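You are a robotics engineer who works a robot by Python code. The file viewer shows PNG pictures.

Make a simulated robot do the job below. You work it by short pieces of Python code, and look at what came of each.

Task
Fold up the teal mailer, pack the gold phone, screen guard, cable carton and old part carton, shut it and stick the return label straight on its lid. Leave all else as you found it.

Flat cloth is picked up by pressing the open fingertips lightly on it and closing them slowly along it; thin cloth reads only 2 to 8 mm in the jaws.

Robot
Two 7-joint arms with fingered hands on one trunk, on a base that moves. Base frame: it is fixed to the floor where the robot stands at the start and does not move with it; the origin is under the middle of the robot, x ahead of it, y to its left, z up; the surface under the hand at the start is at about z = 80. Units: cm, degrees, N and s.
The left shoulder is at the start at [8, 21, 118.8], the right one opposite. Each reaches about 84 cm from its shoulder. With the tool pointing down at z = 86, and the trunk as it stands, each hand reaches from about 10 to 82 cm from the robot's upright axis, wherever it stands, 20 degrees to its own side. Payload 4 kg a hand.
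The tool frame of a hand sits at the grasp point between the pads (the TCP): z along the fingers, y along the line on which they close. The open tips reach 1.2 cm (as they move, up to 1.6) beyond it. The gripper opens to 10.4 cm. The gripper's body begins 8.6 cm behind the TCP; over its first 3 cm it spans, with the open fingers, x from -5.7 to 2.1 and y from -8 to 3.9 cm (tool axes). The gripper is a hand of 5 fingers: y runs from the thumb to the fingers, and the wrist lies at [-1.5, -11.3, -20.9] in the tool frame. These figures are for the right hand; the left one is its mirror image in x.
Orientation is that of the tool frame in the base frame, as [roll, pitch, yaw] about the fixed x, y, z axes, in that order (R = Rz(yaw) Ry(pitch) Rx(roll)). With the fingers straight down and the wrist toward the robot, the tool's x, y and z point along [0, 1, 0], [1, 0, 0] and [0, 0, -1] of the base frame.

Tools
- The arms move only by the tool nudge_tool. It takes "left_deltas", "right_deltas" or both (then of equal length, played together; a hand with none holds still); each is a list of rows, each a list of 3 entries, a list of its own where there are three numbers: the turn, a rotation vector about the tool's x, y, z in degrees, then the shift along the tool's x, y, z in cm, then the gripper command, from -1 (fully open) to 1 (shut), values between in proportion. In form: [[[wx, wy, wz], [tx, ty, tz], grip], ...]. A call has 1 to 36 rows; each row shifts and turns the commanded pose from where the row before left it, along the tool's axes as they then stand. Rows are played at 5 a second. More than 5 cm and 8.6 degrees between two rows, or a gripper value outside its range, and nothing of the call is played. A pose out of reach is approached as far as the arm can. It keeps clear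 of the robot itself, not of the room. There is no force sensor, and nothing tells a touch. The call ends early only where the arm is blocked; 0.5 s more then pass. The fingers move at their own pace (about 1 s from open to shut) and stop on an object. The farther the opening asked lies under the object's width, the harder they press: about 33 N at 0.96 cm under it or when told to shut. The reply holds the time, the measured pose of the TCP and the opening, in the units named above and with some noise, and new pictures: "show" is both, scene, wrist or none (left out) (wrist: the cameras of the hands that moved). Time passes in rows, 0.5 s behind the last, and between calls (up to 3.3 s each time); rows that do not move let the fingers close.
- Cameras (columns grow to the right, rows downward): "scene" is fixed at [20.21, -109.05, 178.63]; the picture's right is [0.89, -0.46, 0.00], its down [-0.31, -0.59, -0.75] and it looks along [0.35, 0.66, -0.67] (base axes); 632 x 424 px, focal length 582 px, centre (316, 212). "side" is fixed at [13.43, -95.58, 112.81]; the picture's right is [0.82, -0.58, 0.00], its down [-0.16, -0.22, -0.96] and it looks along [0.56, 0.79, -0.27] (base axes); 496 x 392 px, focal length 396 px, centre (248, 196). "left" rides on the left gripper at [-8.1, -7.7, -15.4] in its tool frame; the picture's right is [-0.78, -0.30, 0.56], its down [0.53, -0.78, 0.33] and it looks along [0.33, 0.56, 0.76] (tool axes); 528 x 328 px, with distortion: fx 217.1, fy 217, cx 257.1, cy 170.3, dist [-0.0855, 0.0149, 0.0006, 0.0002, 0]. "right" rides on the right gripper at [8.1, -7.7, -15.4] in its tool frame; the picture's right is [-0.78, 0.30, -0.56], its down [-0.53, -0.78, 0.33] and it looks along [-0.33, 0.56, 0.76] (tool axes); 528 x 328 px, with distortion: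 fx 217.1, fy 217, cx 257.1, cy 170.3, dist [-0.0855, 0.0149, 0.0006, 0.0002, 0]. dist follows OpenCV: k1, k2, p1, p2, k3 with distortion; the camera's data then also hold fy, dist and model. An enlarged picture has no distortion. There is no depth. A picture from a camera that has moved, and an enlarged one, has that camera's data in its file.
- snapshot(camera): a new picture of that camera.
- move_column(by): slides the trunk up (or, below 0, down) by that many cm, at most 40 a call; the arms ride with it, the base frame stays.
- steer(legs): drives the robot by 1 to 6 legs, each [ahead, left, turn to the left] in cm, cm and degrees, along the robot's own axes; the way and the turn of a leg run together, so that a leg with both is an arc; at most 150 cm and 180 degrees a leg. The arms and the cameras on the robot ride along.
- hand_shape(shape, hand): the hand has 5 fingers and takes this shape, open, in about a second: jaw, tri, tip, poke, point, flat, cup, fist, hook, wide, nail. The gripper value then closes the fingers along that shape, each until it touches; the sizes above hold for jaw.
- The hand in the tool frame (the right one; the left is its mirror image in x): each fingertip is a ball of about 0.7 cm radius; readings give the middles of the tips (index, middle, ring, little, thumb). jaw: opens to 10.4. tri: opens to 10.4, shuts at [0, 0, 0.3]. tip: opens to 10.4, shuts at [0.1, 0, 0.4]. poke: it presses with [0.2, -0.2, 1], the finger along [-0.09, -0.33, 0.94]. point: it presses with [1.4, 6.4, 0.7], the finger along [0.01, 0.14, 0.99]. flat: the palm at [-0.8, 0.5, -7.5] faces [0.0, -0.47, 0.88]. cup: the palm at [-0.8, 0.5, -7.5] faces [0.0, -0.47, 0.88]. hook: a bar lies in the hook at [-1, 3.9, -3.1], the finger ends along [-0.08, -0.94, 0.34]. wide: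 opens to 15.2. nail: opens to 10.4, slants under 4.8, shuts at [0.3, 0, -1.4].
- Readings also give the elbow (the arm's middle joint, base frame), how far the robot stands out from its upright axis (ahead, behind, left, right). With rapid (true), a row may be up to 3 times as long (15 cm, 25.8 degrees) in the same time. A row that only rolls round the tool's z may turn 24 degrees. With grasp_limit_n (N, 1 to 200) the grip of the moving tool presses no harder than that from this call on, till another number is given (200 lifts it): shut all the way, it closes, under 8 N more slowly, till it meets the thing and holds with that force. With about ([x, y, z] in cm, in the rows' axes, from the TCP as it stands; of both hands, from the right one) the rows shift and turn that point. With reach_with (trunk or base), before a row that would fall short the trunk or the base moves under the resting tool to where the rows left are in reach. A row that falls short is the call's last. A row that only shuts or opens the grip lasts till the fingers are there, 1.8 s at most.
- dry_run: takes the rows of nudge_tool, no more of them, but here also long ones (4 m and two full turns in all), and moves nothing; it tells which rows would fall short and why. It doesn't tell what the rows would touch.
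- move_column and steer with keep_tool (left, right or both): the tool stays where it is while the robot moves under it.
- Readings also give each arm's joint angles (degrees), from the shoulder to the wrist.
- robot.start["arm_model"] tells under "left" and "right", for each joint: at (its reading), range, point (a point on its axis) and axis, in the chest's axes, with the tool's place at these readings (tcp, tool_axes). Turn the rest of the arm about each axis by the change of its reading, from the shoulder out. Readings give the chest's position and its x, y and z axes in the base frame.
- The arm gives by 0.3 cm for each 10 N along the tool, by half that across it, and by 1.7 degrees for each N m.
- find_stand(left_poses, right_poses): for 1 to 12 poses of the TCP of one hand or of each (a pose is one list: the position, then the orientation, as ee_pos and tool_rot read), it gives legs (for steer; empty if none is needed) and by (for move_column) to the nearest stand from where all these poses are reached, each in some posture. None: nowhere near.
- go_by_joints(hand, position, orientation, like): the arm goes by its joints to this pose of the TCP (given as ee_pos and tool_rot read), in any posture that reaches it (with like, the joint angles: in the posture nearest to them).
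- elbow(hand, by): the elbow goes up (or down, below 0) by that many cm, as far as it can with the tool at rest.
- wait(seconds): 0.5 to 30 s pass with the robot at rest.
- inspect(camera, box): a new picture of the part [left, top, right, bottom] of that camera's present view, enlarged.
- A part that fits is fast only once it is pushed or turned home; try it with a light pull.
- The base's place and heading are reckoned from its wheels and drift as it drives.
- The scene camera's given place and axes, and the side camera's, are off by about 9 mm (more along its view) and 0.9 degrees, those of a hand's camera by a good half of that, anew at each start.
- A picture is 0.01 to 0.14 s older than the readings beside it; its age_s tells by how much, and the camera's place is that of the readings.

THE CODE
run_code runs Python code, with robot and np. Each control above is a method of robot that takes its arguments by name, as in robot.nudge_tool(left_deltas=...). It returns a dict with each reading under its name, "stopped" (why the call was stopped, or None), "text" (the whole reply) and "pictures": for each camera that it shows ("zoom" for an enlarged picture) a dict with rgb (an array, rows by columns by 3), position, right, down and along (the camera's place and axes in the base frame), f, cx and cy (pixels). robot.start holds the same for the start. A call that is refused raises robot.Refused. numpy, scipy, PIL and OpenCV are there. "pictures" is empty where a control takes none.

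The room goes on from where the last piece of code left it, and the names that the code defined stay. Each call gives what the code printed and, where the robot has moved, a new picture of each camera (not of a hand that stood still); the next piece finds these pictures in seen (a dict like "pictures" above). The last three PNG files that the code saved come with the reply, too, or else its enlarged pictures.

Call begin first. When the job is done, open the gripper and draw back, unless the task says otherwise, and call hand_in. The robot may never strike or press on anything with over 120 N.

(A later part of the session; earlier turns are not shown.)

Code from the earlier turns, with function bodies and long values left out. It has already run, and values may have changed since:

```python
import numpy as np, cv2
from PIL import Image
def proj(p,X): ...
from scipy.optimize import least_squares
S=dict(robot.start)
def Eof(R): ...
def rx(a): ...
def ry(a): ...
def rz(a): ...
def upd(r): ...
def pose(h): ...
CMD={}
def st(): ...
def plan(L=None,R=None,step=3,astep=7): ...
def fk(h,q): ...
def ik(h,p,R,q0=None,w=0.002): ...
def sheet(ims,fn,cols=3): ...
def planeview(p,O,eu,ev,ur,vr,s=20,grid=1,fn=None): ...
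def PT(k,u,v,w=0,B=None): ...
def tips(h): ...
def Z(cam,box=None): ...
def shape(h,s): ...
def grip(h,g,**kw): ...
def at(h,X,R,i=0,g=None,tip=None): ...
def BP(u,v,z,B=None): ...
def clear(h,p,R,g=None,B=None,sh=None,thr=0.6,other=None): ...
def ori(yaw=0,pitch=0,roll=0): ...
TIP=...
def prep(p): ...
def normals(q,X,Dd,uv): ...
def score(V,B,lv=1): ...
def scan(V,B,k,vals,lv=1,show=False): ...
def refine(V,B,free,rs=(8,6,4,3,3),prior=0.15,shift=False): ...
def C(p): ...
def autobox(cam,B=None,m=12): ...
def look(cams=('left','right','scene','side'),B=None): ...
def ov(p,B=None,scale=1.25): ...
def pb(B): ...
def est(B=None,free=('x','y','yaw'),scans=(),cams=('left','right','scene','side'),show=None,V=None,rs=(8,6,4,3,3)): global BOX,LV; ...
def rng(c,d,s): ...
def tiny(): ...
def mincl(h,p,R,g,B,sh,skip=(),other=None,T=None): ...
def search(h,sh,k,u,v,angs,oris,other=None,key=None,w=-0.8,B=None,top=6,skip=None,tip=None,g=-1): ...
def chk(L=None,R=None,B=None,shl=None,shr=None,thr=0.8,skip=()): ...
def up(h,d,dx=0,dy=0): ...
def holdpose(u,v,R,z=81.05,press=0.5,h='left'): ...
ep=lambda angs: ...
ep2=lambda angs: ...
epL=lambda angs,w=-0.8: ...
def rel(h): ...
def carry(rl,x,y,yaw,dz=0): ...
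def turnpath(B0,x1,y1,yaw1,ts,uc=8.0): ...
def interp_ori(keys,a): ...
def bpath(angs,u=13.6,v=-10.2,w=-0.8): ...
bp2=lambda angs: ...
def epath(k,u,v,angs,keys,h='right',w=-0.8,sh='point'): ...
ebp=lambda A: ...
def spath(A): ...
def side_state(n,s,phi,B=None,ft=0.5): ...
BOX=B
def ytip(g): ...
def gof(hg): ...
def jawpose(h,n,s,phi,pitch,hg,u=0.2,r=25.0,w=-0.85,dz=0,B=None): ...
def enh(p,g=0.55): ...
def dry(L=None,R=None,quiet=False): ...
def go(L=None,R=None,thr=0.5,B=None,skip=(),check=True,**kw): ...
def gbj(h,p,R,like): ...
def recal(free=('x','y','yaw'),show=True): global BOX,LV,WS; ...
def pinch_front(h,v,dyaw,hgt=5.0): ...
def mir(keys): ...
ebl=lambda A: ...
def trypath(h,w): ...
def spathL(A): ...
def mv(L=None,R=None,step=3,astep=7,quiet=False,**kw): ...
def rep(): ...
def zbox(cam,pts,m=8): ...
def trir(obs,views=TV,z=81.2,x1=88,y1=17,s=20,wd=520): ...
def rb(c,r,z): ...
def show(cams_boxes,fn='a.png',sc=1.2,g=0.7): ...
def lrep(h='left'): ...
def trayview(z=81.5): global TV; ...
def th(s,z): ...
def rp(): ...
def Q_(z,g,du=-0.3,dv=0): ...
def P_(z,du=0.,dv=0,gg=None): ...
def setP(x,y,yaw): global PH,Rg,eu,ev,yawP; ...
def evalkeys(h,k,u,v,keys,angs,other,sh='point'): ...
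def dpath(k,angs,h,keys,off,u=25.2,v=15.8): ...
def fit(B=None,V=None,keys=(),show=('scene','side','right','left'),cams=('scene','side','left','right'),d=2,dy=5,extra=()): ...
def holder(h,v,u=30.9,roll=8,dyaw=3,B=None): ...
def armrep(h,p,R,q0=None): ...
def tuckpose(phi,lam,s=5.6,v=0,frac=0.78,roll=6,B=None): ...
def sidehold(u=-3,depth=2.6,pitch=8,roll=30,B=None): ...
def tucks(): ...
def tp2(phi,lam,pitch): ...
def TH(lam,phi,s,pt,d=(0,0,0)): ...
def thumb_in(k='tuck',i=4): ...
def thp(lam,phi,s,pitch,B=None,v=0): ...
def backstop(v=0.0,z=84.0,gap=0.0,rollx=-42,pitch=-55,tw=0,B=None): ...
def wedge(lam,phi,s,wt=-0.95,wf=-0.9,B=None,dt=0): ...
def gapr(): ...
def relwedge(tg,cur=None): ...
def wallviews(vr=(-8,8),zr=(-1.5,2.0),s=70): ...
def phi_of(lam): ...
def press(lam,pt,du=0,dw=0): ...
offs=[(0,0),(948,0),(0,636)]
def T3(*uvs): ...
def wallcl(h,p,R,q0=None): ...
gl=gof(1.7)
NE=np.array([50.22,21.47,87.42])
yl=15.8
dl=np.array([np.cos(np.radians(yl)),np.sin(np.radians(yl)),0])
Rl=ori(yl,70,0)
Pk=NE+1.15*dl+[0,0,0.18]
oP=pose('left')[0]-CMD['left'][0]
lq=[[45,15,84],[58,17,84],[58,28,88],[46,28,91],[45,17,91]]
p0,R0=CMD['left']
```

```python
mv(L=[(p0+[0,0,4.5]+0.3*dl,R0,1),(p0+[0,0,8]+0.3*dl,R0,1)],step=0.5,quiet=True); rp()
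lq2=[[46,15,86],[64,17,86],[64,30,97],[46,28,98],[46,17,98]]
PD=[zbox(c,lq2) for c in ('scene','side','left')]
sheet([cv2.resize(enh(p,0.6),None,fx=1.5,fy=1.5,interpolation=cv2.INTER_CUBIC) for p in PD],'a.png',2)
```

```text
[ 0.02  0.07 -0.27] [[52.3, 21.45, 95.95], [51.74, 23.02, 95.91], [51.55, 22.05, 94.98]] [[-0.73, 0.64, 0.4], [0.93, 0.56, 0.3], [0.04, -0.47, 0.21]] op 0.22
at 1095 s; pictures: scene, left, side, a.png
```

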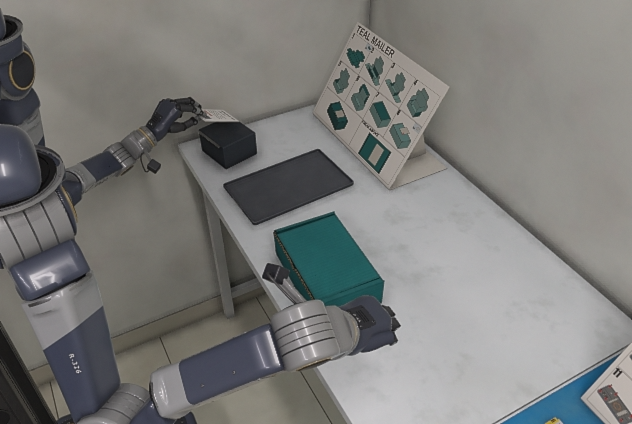

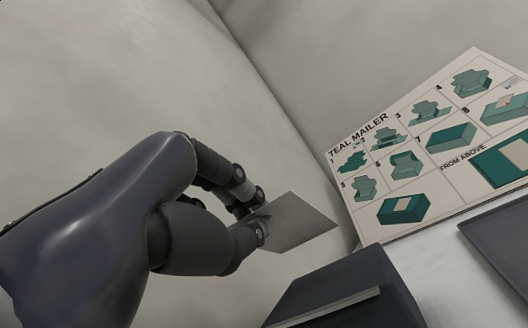

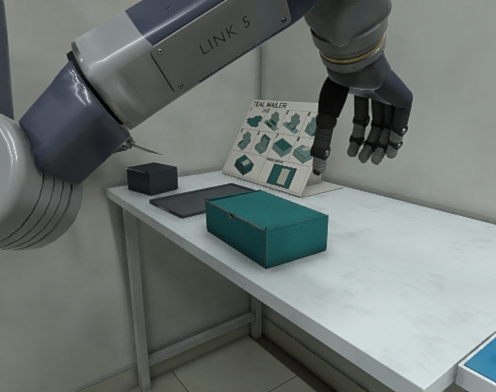

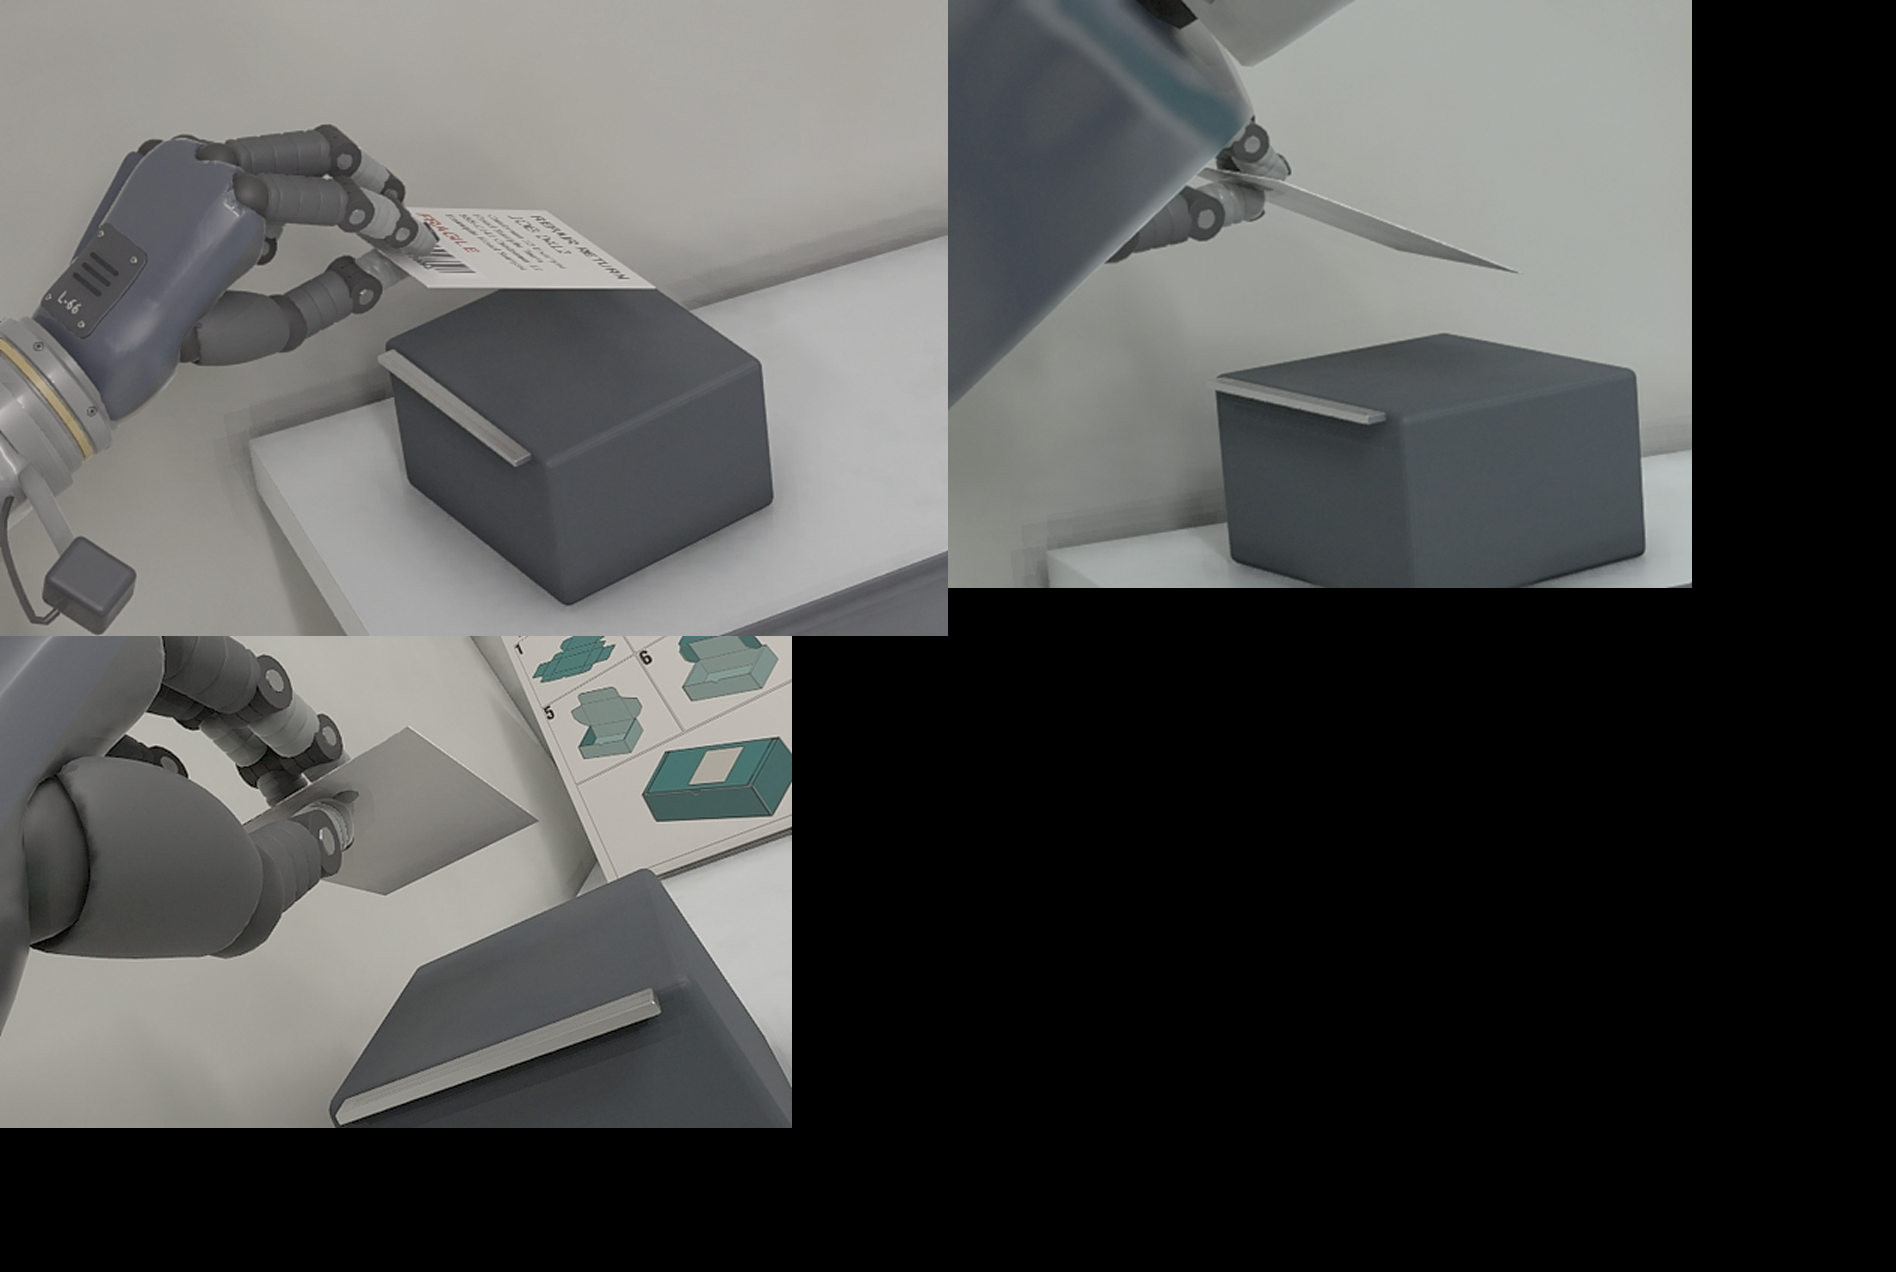

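```python
Rp_=ori(BOX['yaw'],70,0)
w=[(np.array([58,8,96.5]),ori(8,70,0),1),(np.array([61,-12,96.5]),ori(0,70,0),1),(np.array([57.5,-30.2,95.5]),Rp_,1)]
q=np.array(S['left_joint angles'])
for x in plan(L=w,step=6,astep=10)['left']:
    q,e=ik('left',x[0],x[1],q); pts=fk('left',q)[2]; print(q.round(0),round(e,2),'elb',pts[3].round(0))
go(L=w,step=1.6,check=False)
lq3=[[50,-38,86],[72,-38,86],[72,-22,90],[50,-22,98],[50,-38,98]]
PD=[zbox(c,lq3) for c in ('scene','side','left')]
sheet([cv2.resize(enh(p,0.6),None,fx=1.5,fy=1.5,interpolation=cv2.INTER_CUBIC) for p in PD],'a.png',2)
```

```text
[ 49.  -3.  -6.  73. -40.  48.  39.] 0.0 elb [  9.  -6. 101.]
[ 46.  -4. -12.  75. -34.  44.  33.] 0.0 elb [  9.  -6. 101.]
[ 42.  -4. -17.  75. -27.  40.  25.] 0.0 elb [  8.  -6. 101.]
[ 41.  -6. -24.  76. -19.  38.  16.] 0.0 elb [  8.  -6. 101.]
[ 40.  -6. -31.  76.  -9.  37.   6.] 0.0 elb [  7.  -6. 101.]
[ 38.  -5. -40.  75.   4.  37.  -7.] 0.0 elb [  8.  -5. 101.]
[ 33.  -1. -47.  72.  20.  39. -21.] 0.0 elb [  9.  -4. 101.]
[ 26.   1. -52.  71.  35.  44. -34.] 0.0 elb [ 10.  -3. 101.]
[ 16.   5. -54.  68.  50.  51. -45.] 0.0 elb [ 13.  -2. 101.]
[  2.  11. -55.  63.  63.  60. -52.] 0.0 elb [ 16.  -2. 101.]
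[-11.  17. -53.  57.  73.  68. -56.] 0.0 elb [ 19.  -4. 102.]
left tri [ 57.33 -30.29  95.36] [110.2   0.   88.6] op 0.1 err [-0.17 -0.09 -0.14] [0.  0.2 0.1] q [-14  16 -49  57  71  68 -56] elb [ 17  -4 102]
right jaw [ 49.98 -61.99 104.07] [174.6 -14.7 101.5] op 6.32 err [-0.02  0.01  0.07] [-0.2 -0.3  0.1] q [ 76  36 -43  97  61 -89 -20] elb [ 13 -62 106]
at 1102 s; pictures: scene, left, side, a.png
```

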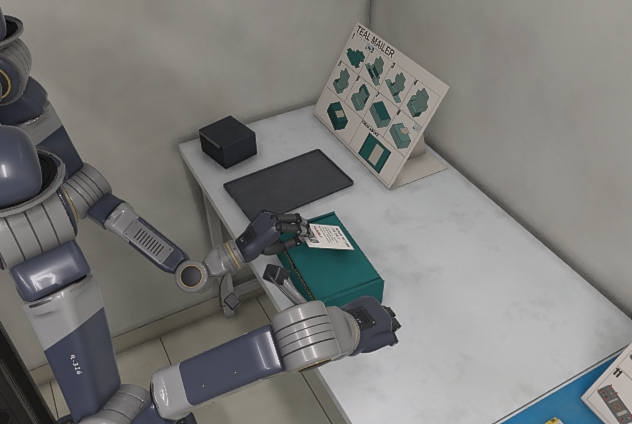

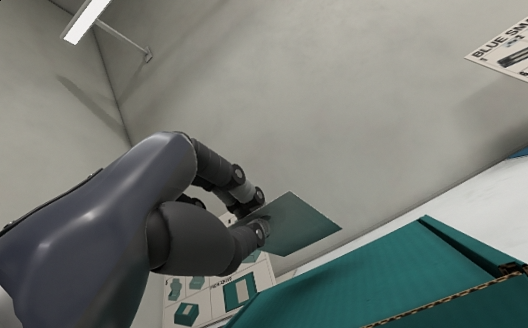

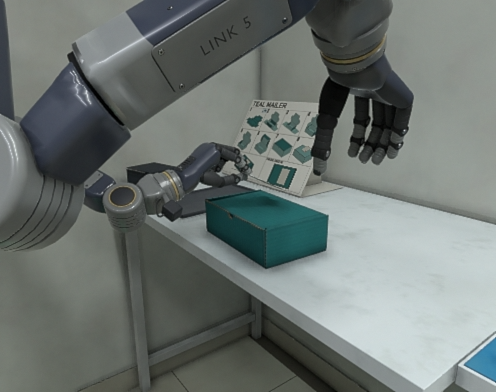

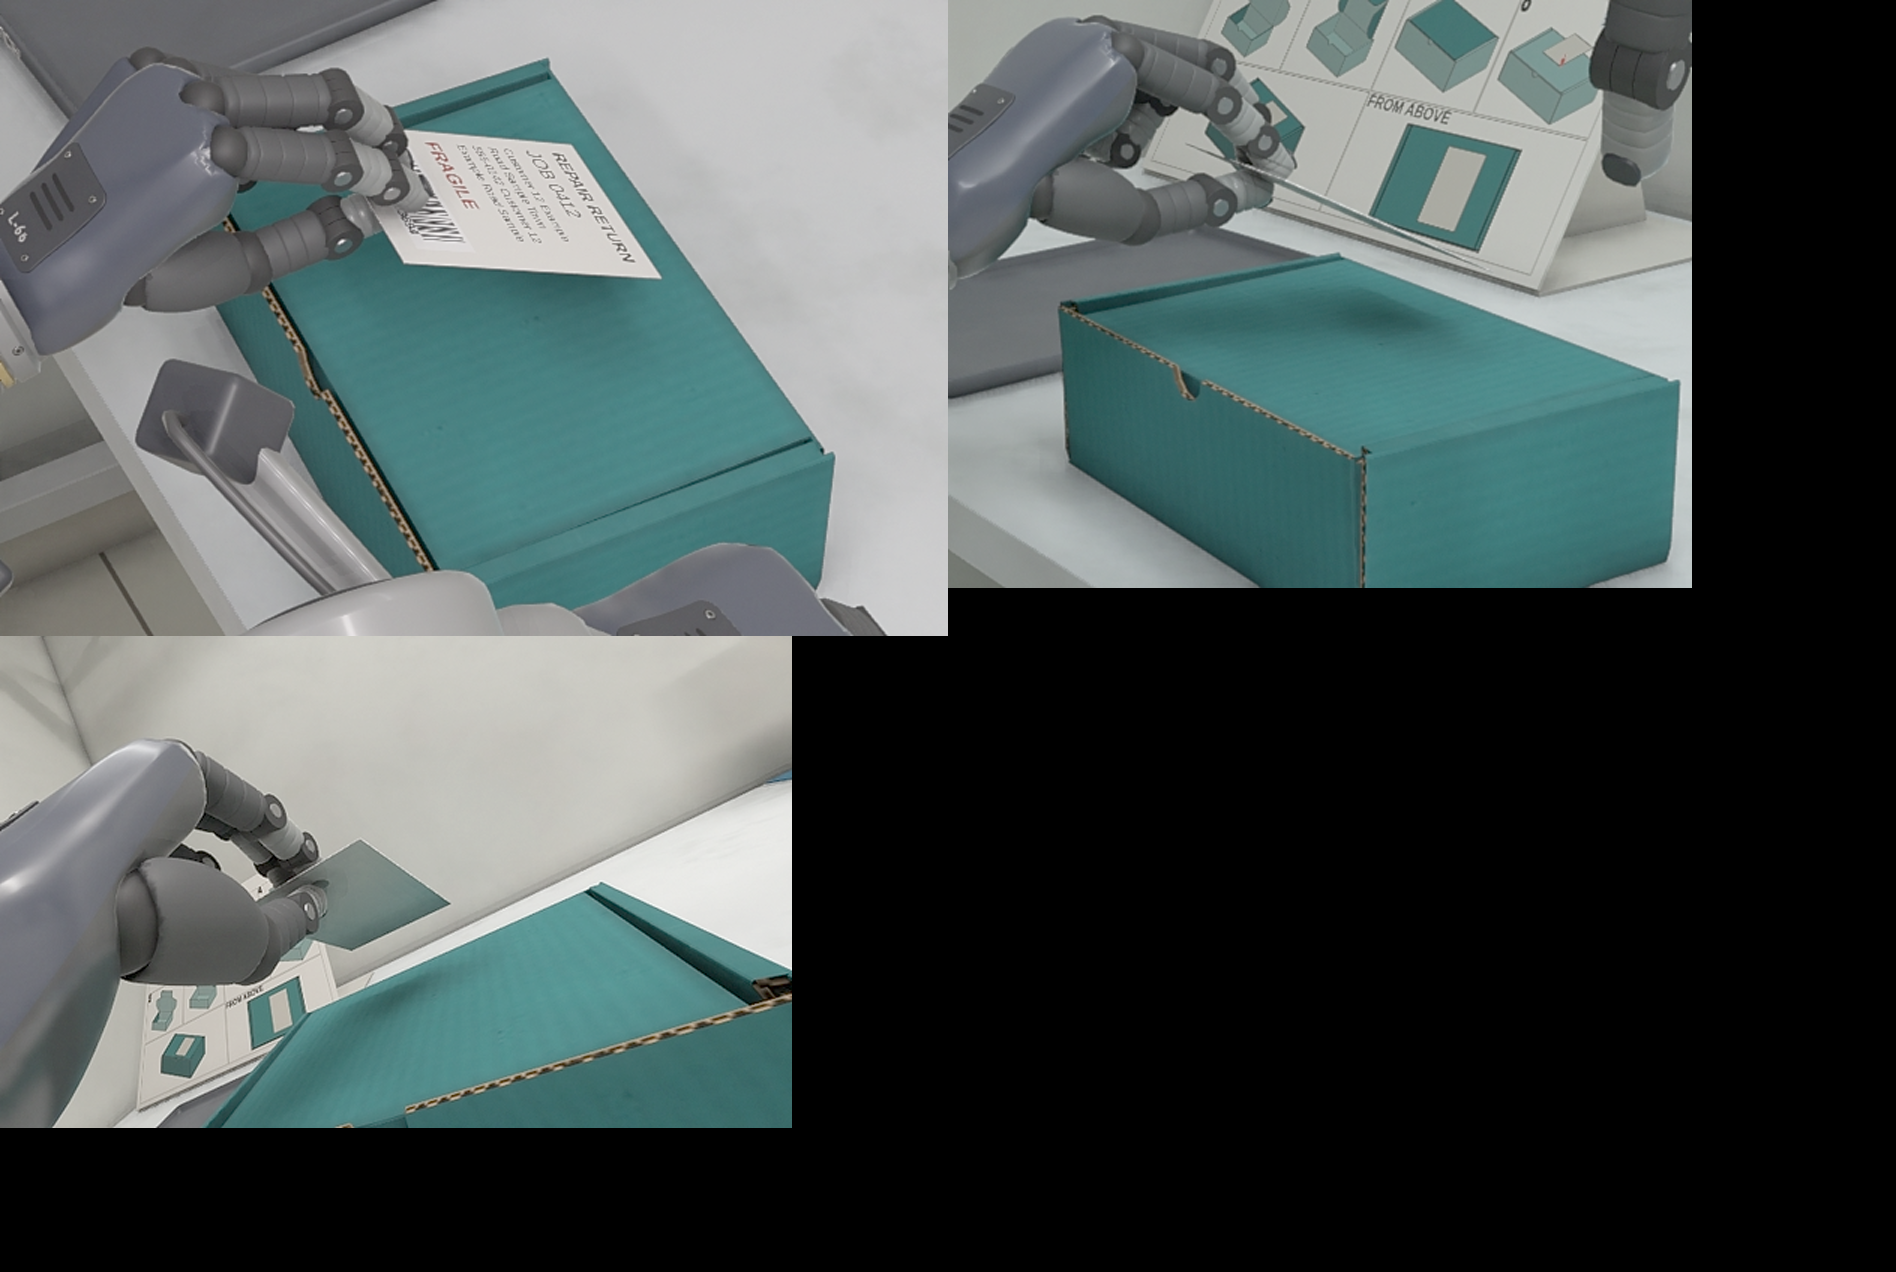

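```python
LW,LL=7.58,11.43
LCN={'nl':(-LL/2,LW/2),'nr':(-LL/2,-LW/2),'fr':(LL/2,-LW/2),'fl':(LL/2,LW/2)}
def labpts(x):
    R=rz(x[3])@ry(x[4])@rx(x[5]); return {k:x[:3]+R@np.array([*v,0]) for k,v in LCN.items()}
def labfit(obs,x0):
    def f(x):
        P=labpts(x); return np.concatenate([proj(PD[i],P[k])-((np.array(uv)-offs[i]+0.5)/1.5-0.5) for i,k,uv in obs])
    s=least_squares(f,np.array(x0,float)); print('res',s.fun.round(1)); return s.x
def inbox(X): return (rz(BOX['yaw']).T@(np.array(X)-[BOX['x'],BOX['y'],0])).round(2)
LX=labfit([(0,'nr',(404,263)),(0,'fr',(661,279)),(0,'fl',(573,144)),(2,'nr',(362,840)),(2,'fr',(450,903)),(2,'fl',(352,950)),(1,'nl',(1185,145))],[61,-30,93,0,25,0])
print(LX.round(2))
B=fit(keys=(),d=0.5,dy=1.5,cams=('scene','side','left'),show=('scene','side','left'))
for k,v in labpts(LX).items(): print(k,inbox(v))
print('TCP',inbox(pose('left')[0]), 'lid corners',inbox(PT('lid',15.2,0,-0.15)),inbox(PT('lid',30,0,-0.15)))
```

```text
res [ 3.1  4.   2.4  1.4  0.4  2.9 -5.7  0.8 -3.4 -0.1 -3.1 -1.1 -1.3 -1.6]
[ 61.25 -30.39  93.5   -1.6   26.39   1.28]
{'x': 61.75, 'y': -30.28, 'z': 80.2, 'yaw': -2.0, 'F': 89.6, 'B': 89.8, 'lid': 92, 'tuck': 86.5, 'eFL': 90, 'eBL': 90, 'SL': 90, 'TL': 90.0, 'IL': 90.0, 'DL': 92.6, 'eFR': 90, 'eBR': 90, 'SR': 90, 'TR': 90, 'IR': 90, 'DR': 99.7}
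nl [-5.6   3.63 96.12]
nr [-5.63 -3.95 95.96]
fr [ 4.61 -3.88 90.88]
fl [ 4.64  3.7  91.04]
TCP [-4.41 -0.16 95.36] lid corners [ 7.52  0.   87.85] [-7.08  0.   87.39]
at 1102 s; pictures: a.png
```

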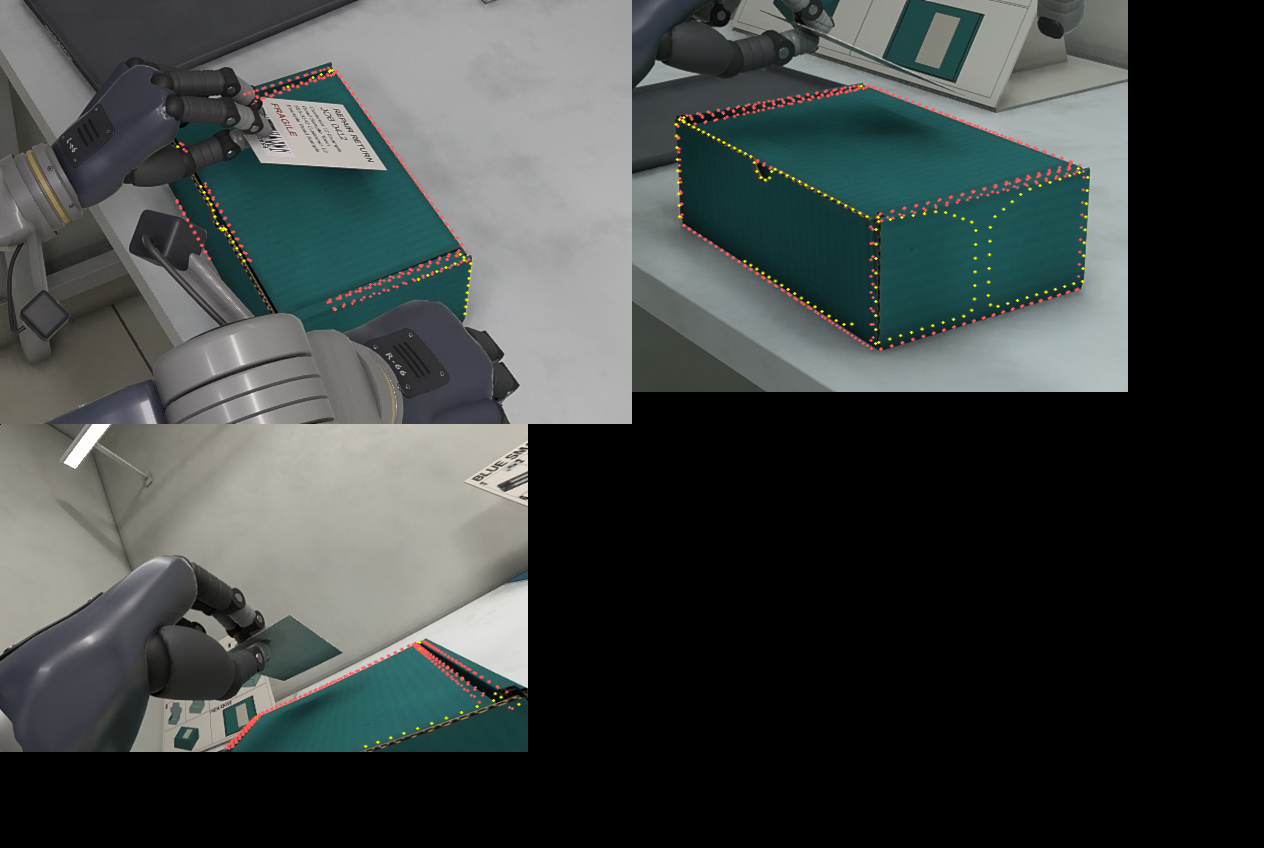

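```python
BOX['yaw']=-1.8
P_l=labpts(LX); FE=(P_l['fl']+P_l['fr'])/2; p_,R_=pose('left'); FEt=R_.T@(FE-p_); Rlab=R_.T@(rz(LX[3])@ry(LX[4])@rx(LX[5]))
tgtFE=PT('lid',22.6-LL/2/BOX['sc'],0,-0.15); print(tgtFE,inbox(tgtFE),FEt)
def labpose(alpha,h=0.0,dyaw=0,dv=0,du=0):
    Rl_=rz(BOX['yaw']+dyaw)@ry(alpha); R=Rl_@Rlab.T
    return (tgtFE+rz(BOX['yaw'])@[du,dv,h]-R@FEt,R,1)
oP=pose('left')[0]-CMD['left'][0]
x=labpose(30,0.8); print(x[0],Eof(x[1]),clear('left',x[0],x[1],1,sh='tri',thr=1))
shape('right','poke'); Rr=ori(25,-5,28); tpk=TIP['poke','right']
Xp=PT('lid',22.6-LL/2+1.6,0,-0.15)
xr=at('right',Xp+[0,0,1.1],Rr,tip=tpk); xl=labpose(30,0)
print(clear('right',xr[0],xr[1],-1,sh='poke',thr=1,other=(np.array([57.2,-30.2,90]),ori(-1.8,60,0),1,'tri')),armrep('right',xr[0],xr[1]))
go(L=[(x[0]-oP,x[1],1)],step=0.6,astep=2,check=False,quiet=True)
go(R=[at('right',Xp+[0,-12,12],Rr,tip=tpk),at('right',Xp+[1,-2,6],Rr,tip=tpk)],step=2.5)
lq3=[[52,-38,86],[71,-38,86],[71,-22,89],[52,-22,94],[52,-38,94]]
PD=[zbox(c,lq3) for c in ('scene','side','left','right')]; offs=[(0,0),(948,0),(0,636),(948,636)]
sheet([cv2.resize(enh(p,0.6),None,fx=1.5,fy=1.5,interpolation=cv2.INTER_CUBIC) for p in PD],'a.png',2)
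```

```text
[ 67.68 -30.47  87.8 ] [ 5.94 -0.   87.8 ] [-0.02 -1.01 10.  ]
[ 58.94 -30.21  93.56] [113.82   1.09  89.04] {}
{'i2:lid': 0.3} (array([ 15.,  50., -44.,  42.,  67., -57., -14.]), np.float64(0.0), [[33.0, -53.0, 110.0], [42.0, -50.0, 110.0], [62.0, -45.0, 108.0]])
right clear
left tri [ 58.81 -30.13  93.61] [113.8   1.2  88.8] op 0.22 err [-0.3  -0.01 -0.09] [-0.1 -0.  -0.2] q [-16  18 -47  54  75  66 -55] elb [ 18  -4 102]
right poke [ 67.17 -32.54  93.98] [-174.3  -28.2  112.3] op 0.0 err [0.03 0.28 0.05] [ 0.3  0.2 -0. ] q [ 19  54 -45  47  68 -63 -10] elb [ 32 -54 112]
at 1110 s; pictures: scene, right, left, side, a.png
```

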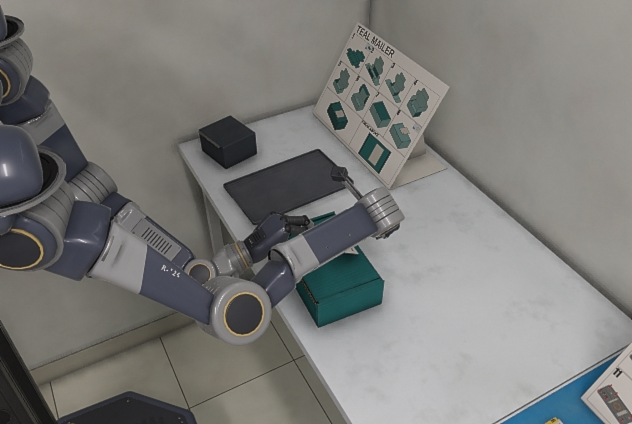

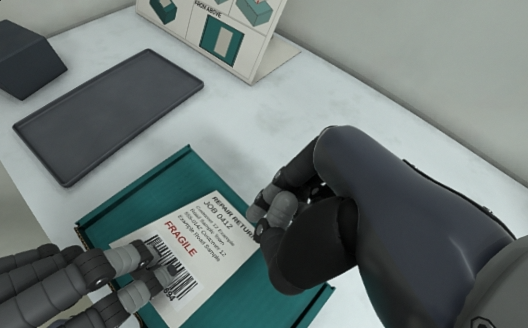

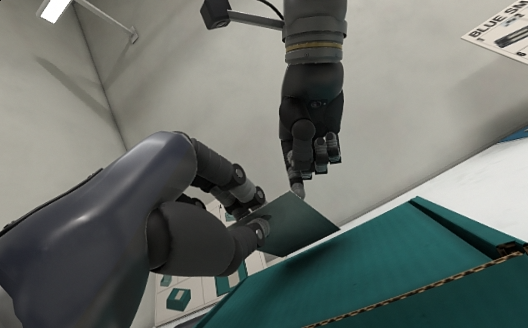

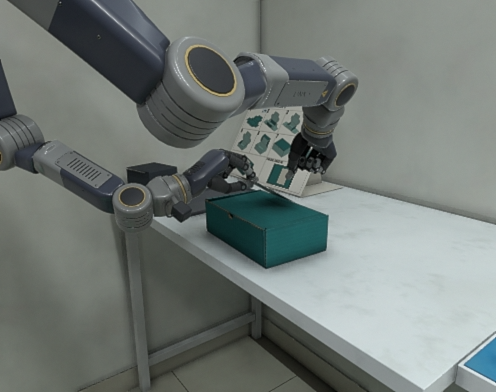

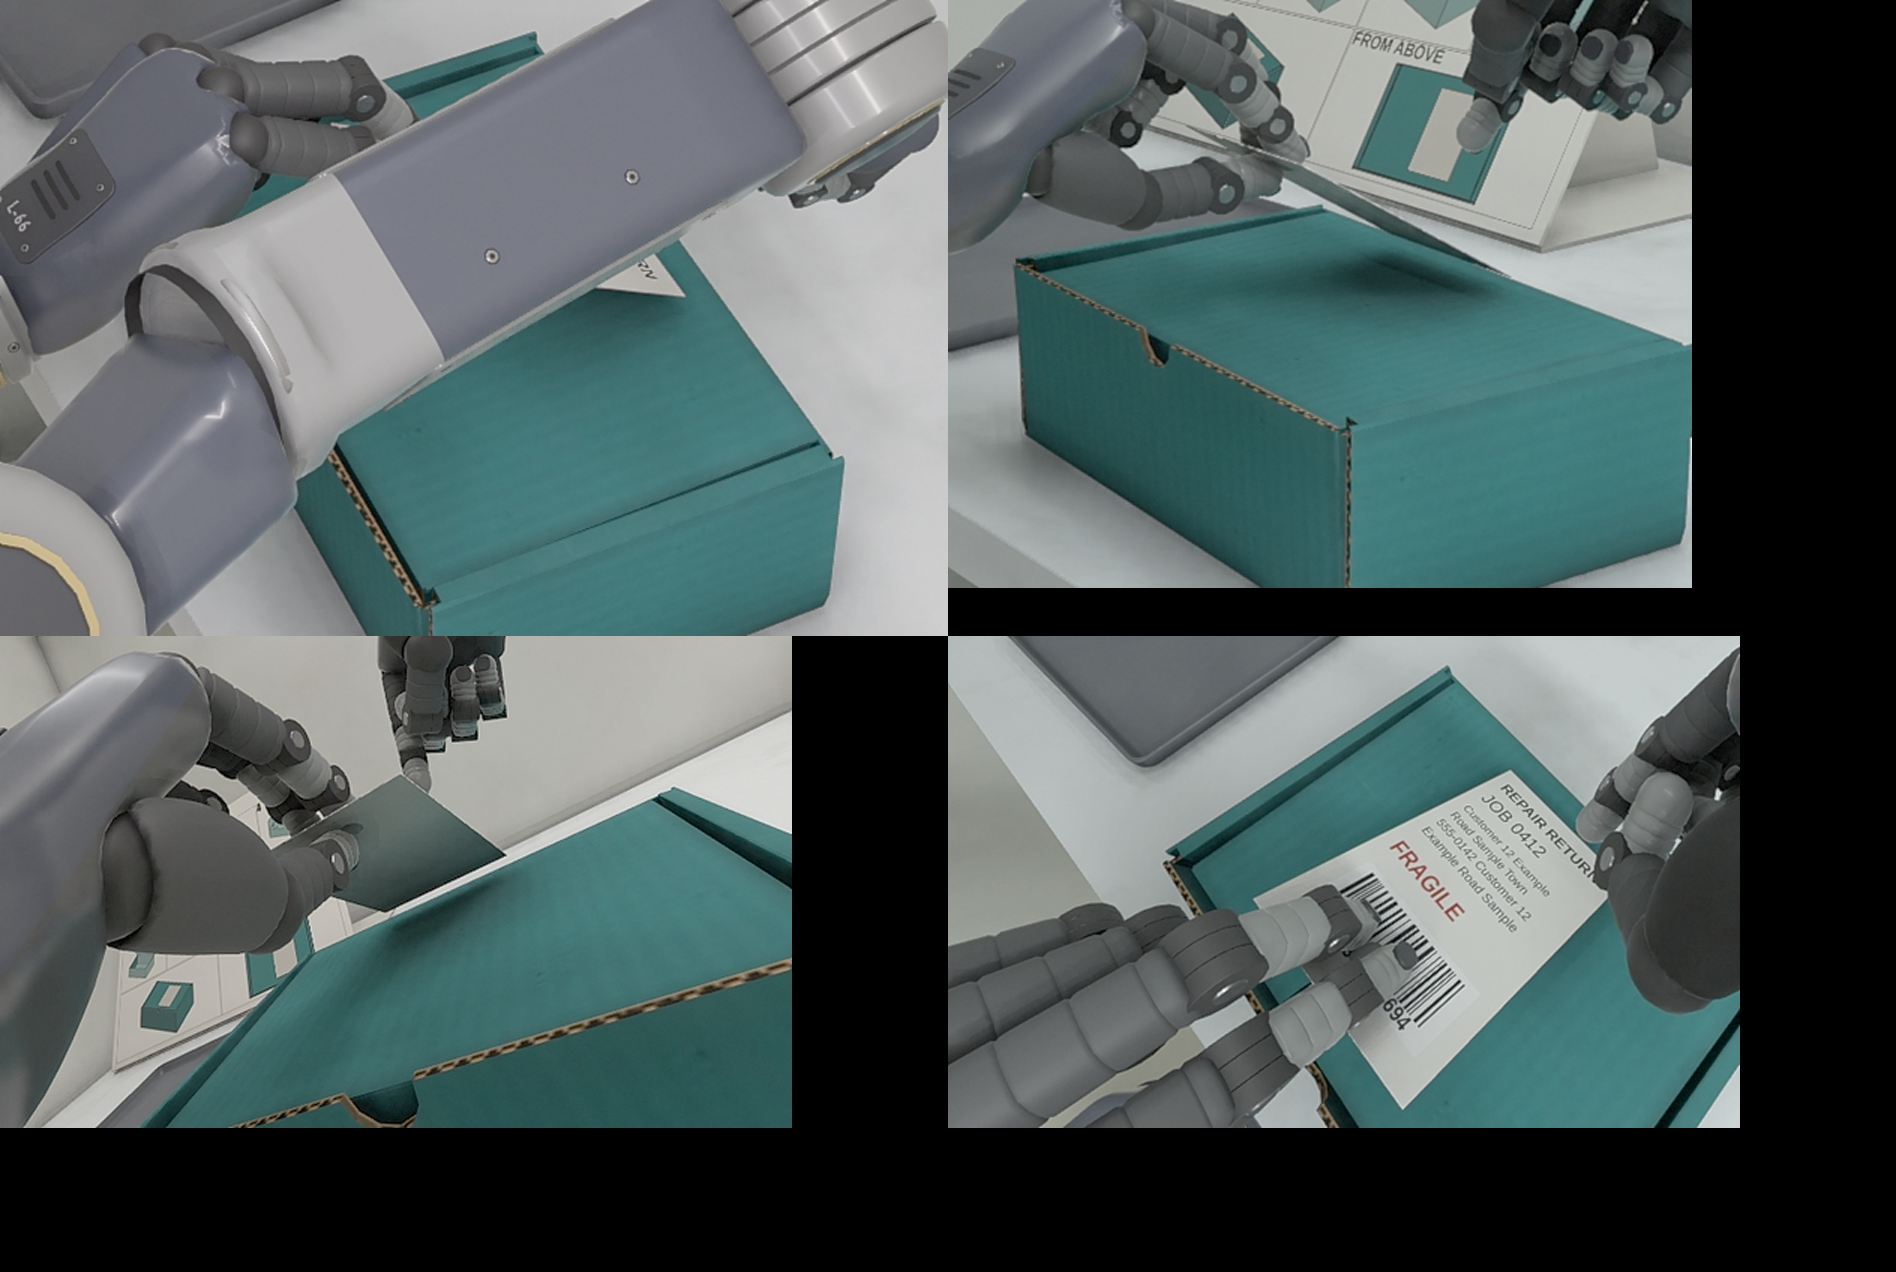

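```python
LX=labfit([(0,'fr',(686,297)),(2,'nr',(403,773)),(2,'fr',(507,856)),(2,'fl',(387,912)),(1,'nl',(1184,127)),(1,'fr',(1508,274)),(3,'fl',(1509,770)),(3,'nl',(1254,898)),(3,'nr',(1403,1109))],[62.5,-30,91.5,-2,30,0])
print(LX.round(2))
for k,v in labpts(LX).items(): print(k,inbox(v))
B=fit(keys=(),d=0.5,dy=1.5,show=None)
for k,v in labpts(LX).items(): print(k,inbox(v))
Rz=rz(BOX['yaw'])
sheet([planeview(PD[3],[BOX['x'],BOX['y'],z],Rz@[1,0,0],Rz@[0,1,0],(-9,10),(-13,13),s=36) for z in (87.75,88.7)],'a.png',2)
```

```text
res [ 2.8  5.2 -4.9  0.7 -4.5 -0.5 -4.3  0.   1.4  0.7  4.7  2.5 -0.5 -1.3 -2.1  1.9  1.  -0. ]
[ 62.65 -30.38  91.38   0.2   30.42  -0.01]
nl [-4.15  3.55 94.27]
nr [-3.89 -4.03 94.27]
fr [ 5.96 -3.68 88.48]
fl [ 5.7   3.89 88.48]
{'x': 61.76, 'y': -30.33, 'z': 80.2, 'yaw': -1.6, 'F': 89.6, 'B': 89.8, 'lid': 92, 'tuck': 86.5, 'eFL': 90, 'eBL': 90, 'SL': 90, 'TL': 90.0, 'IL': 90.0, 'DL': 92.6, 'eFR': 90, 'eBR': 90, 'SR': 90, 'TR': 90, 'IR': 90, 'DR': 99.7}
nl [-4.15  3.61 94.27]
nr [-3.92 -3.97 94.27]
fr [ 5.94 -3.66 88.48]
fl [ 5.7   3.91 88.48]
at 1110 s; pictures: a.png
```

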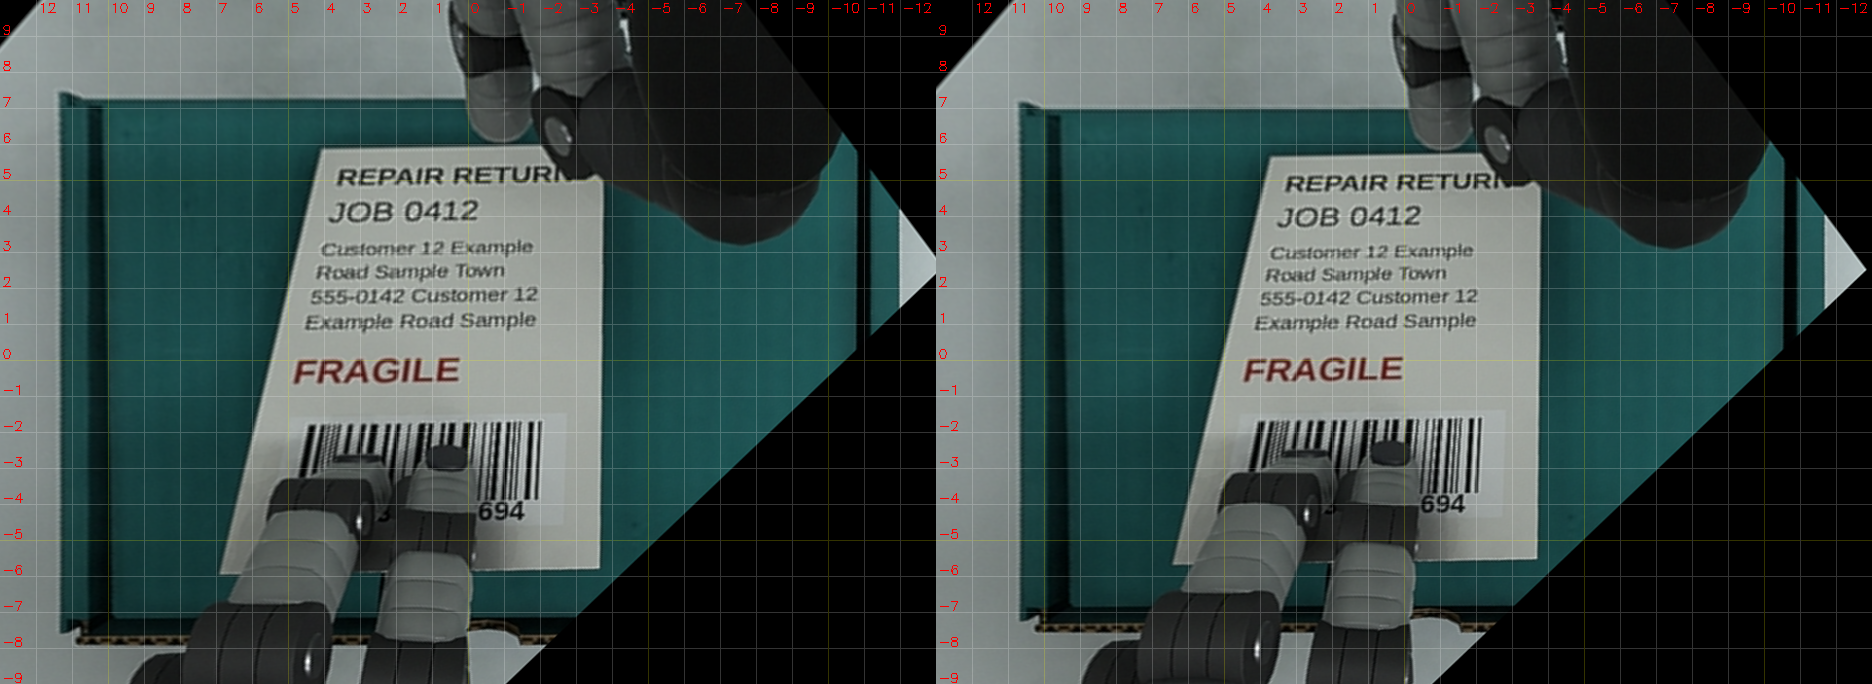

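```python
st()
print(BOX, oP, tgtFE, FEt, Rlab, Xp, tpk)
```

```text
left tri [ 58.81 -30.13  93.61] [113.8   1.2  88.8] op 0.22 err [-0.3  -0.01 -0.09] [-0.1 -0.  -0.2] q [-16  18 -47  54  75  66 -55] elb [ 18  -4 102]
right poke [ 67.17 -32.54  93.98] [-174.3  -28.2  112.3] op 0.0 err [0.03 0.28 0.05] [ 0.3  0.2 -0. ] q [ 19  54 -45  47  68 -63 -10] elb [ 32 -54 112]
{'x': 61.75848643799174, 'y': -30.330854121364354, 'z': 80.2, 'yaw': -1.569157050542559, 'roll': 0, 'pitch': 0, 'sc': 0.9871398244605477, 'F': 89.5561668551782, 'B': 89.79732074635747, 'lid': 92, 'tuck': 86.5, 'eFL': 90, 'eBL': 90, 'SL': 90, 'TL': 90.0, 'IL': 90.0, 'DL': 92.57943565999224, 'eFR': 90, 'eBR': 90, 'SR': 90, 'TR': 90, 'IR': 90, 'DR': 99.7217890183236} [-0.17 -0.09 -0.14] [ 67.68 -30.47  87.8 ] [-0.02 -1.01 10.  ] [[-0.    1.   -0.02]
 [-0.11  0.02  0.99]
 [ 0.99  0.01  0.11]] [ 66.03 -30.42  87.75] [0.28 0.08 0.35]
at 1110 s; pictures: none, as the robot has not moved
```

```python
pts=[BP(u,v,z) for u in(-9,9) for v in(-12,12) for z in (86,95)]
ps=zbox('scene',pts); pd=zbox('side',pts)
pl=C(Z('left')); pr=C(Z('right'))
sheet([ps['rgb'],pd['rgb'],pl['rgb'],pr['rgb']],'/tmp/a.png',2)
print(tips('left')); print(tips('right'))
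```

```text
[[ 59.31 -30.93  93.99]
 [ 59.33 -29.11  94.08]
 [ 52.63 -27.5   95.78]
 [ 52.07 -26.26  95.82]
 [ 58.76 -30.17  93.15]]
[[ 67.18 -32.28  93.82]
 [ 68.41 -35.3   97.57]
 [ 68.88 -37.04  97.66]
 [ 69.36 -38.42  97.65]
 [ 67.86 -33.81  97.89]]
at 1110 s; pictures: a.png
```

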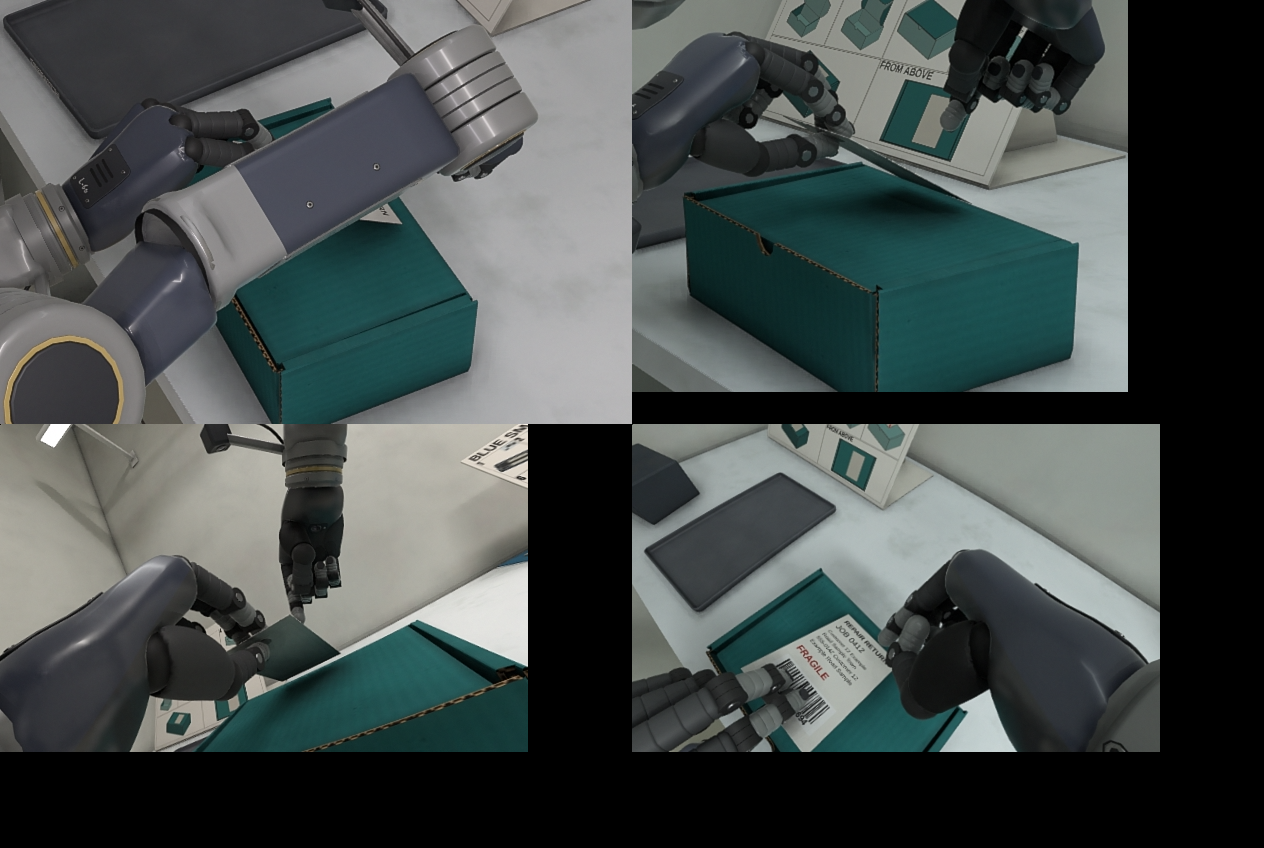

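```python
p=Z('side')
Image.fromarray(p['rgb']).resize((992,784),Image.LANCZOS).save('/tmp/a.png')
q=Z('right',[130,0,310,90])
Image.fromarray(q['rgb']).resize((q['rgb'].shape[1]*2,q['rgb'].shape[0]*2),Image.LANCZOS).save('/tmp/b.png')
```

```text
at 1110 s; pictures: a.png, b.png
```

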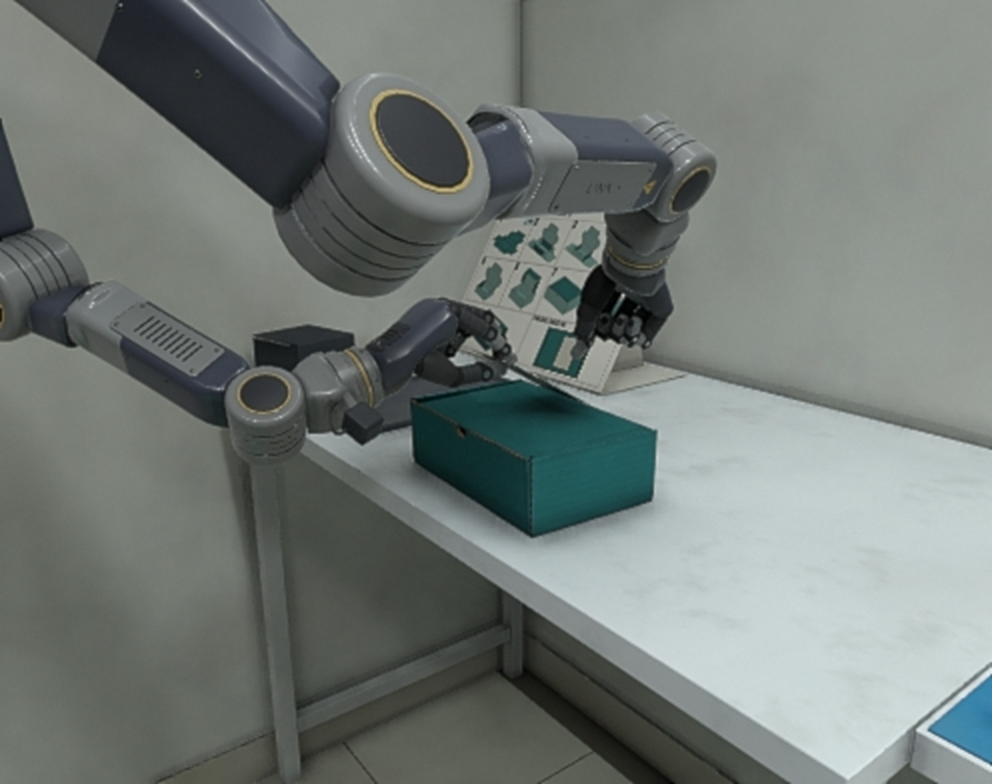

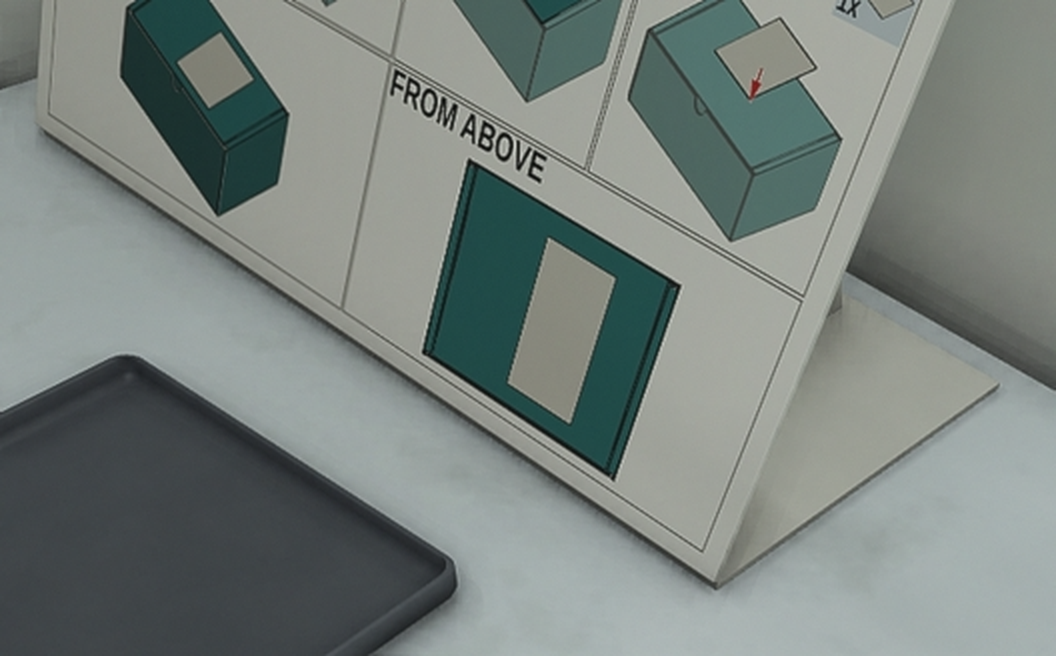

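```python
q=Z('right',[190,12,260,88])
im=q['rgb']; print(im.shape)
Image.fromarray(cv2.resize(im,None,fx=2.5,fy=2.5,interpolation=cv2.INTER_CUBIC)).save('/tmp/a.png')
b=np.array(Image.open('/tmp/b.png'))
src=np.float32([(470,158),(680,285),(612,478),(423,353)])
W,Hh=23.0,15.0
dst=np.float32([(0,0),(W,0),(W,Hh),(0,Hh)])
M=cv2.getPerspectiveTransform(src,dst)
print(cv2.perspectiveTransform(np.float32([[(548,236),(615,275),(572,425),(508,383)]]),M))
M2=cv2.getPerspectiveTransform(src,np.float32(dst*20+[500,400]))
Image.fromarray(cv2.warpPerspective(b,M2,(1200,850),flags=cv2.INTER_CUBIC)).save('/tmp/c.png')
```

```text
(328, 528, 3)
[[[ 9.65  1.88]
  [16.97  1.75]
  [17.47 13.16]
  [ 9.84 13.16]]]
at 1110 s; pictures: a.png, c.png
```

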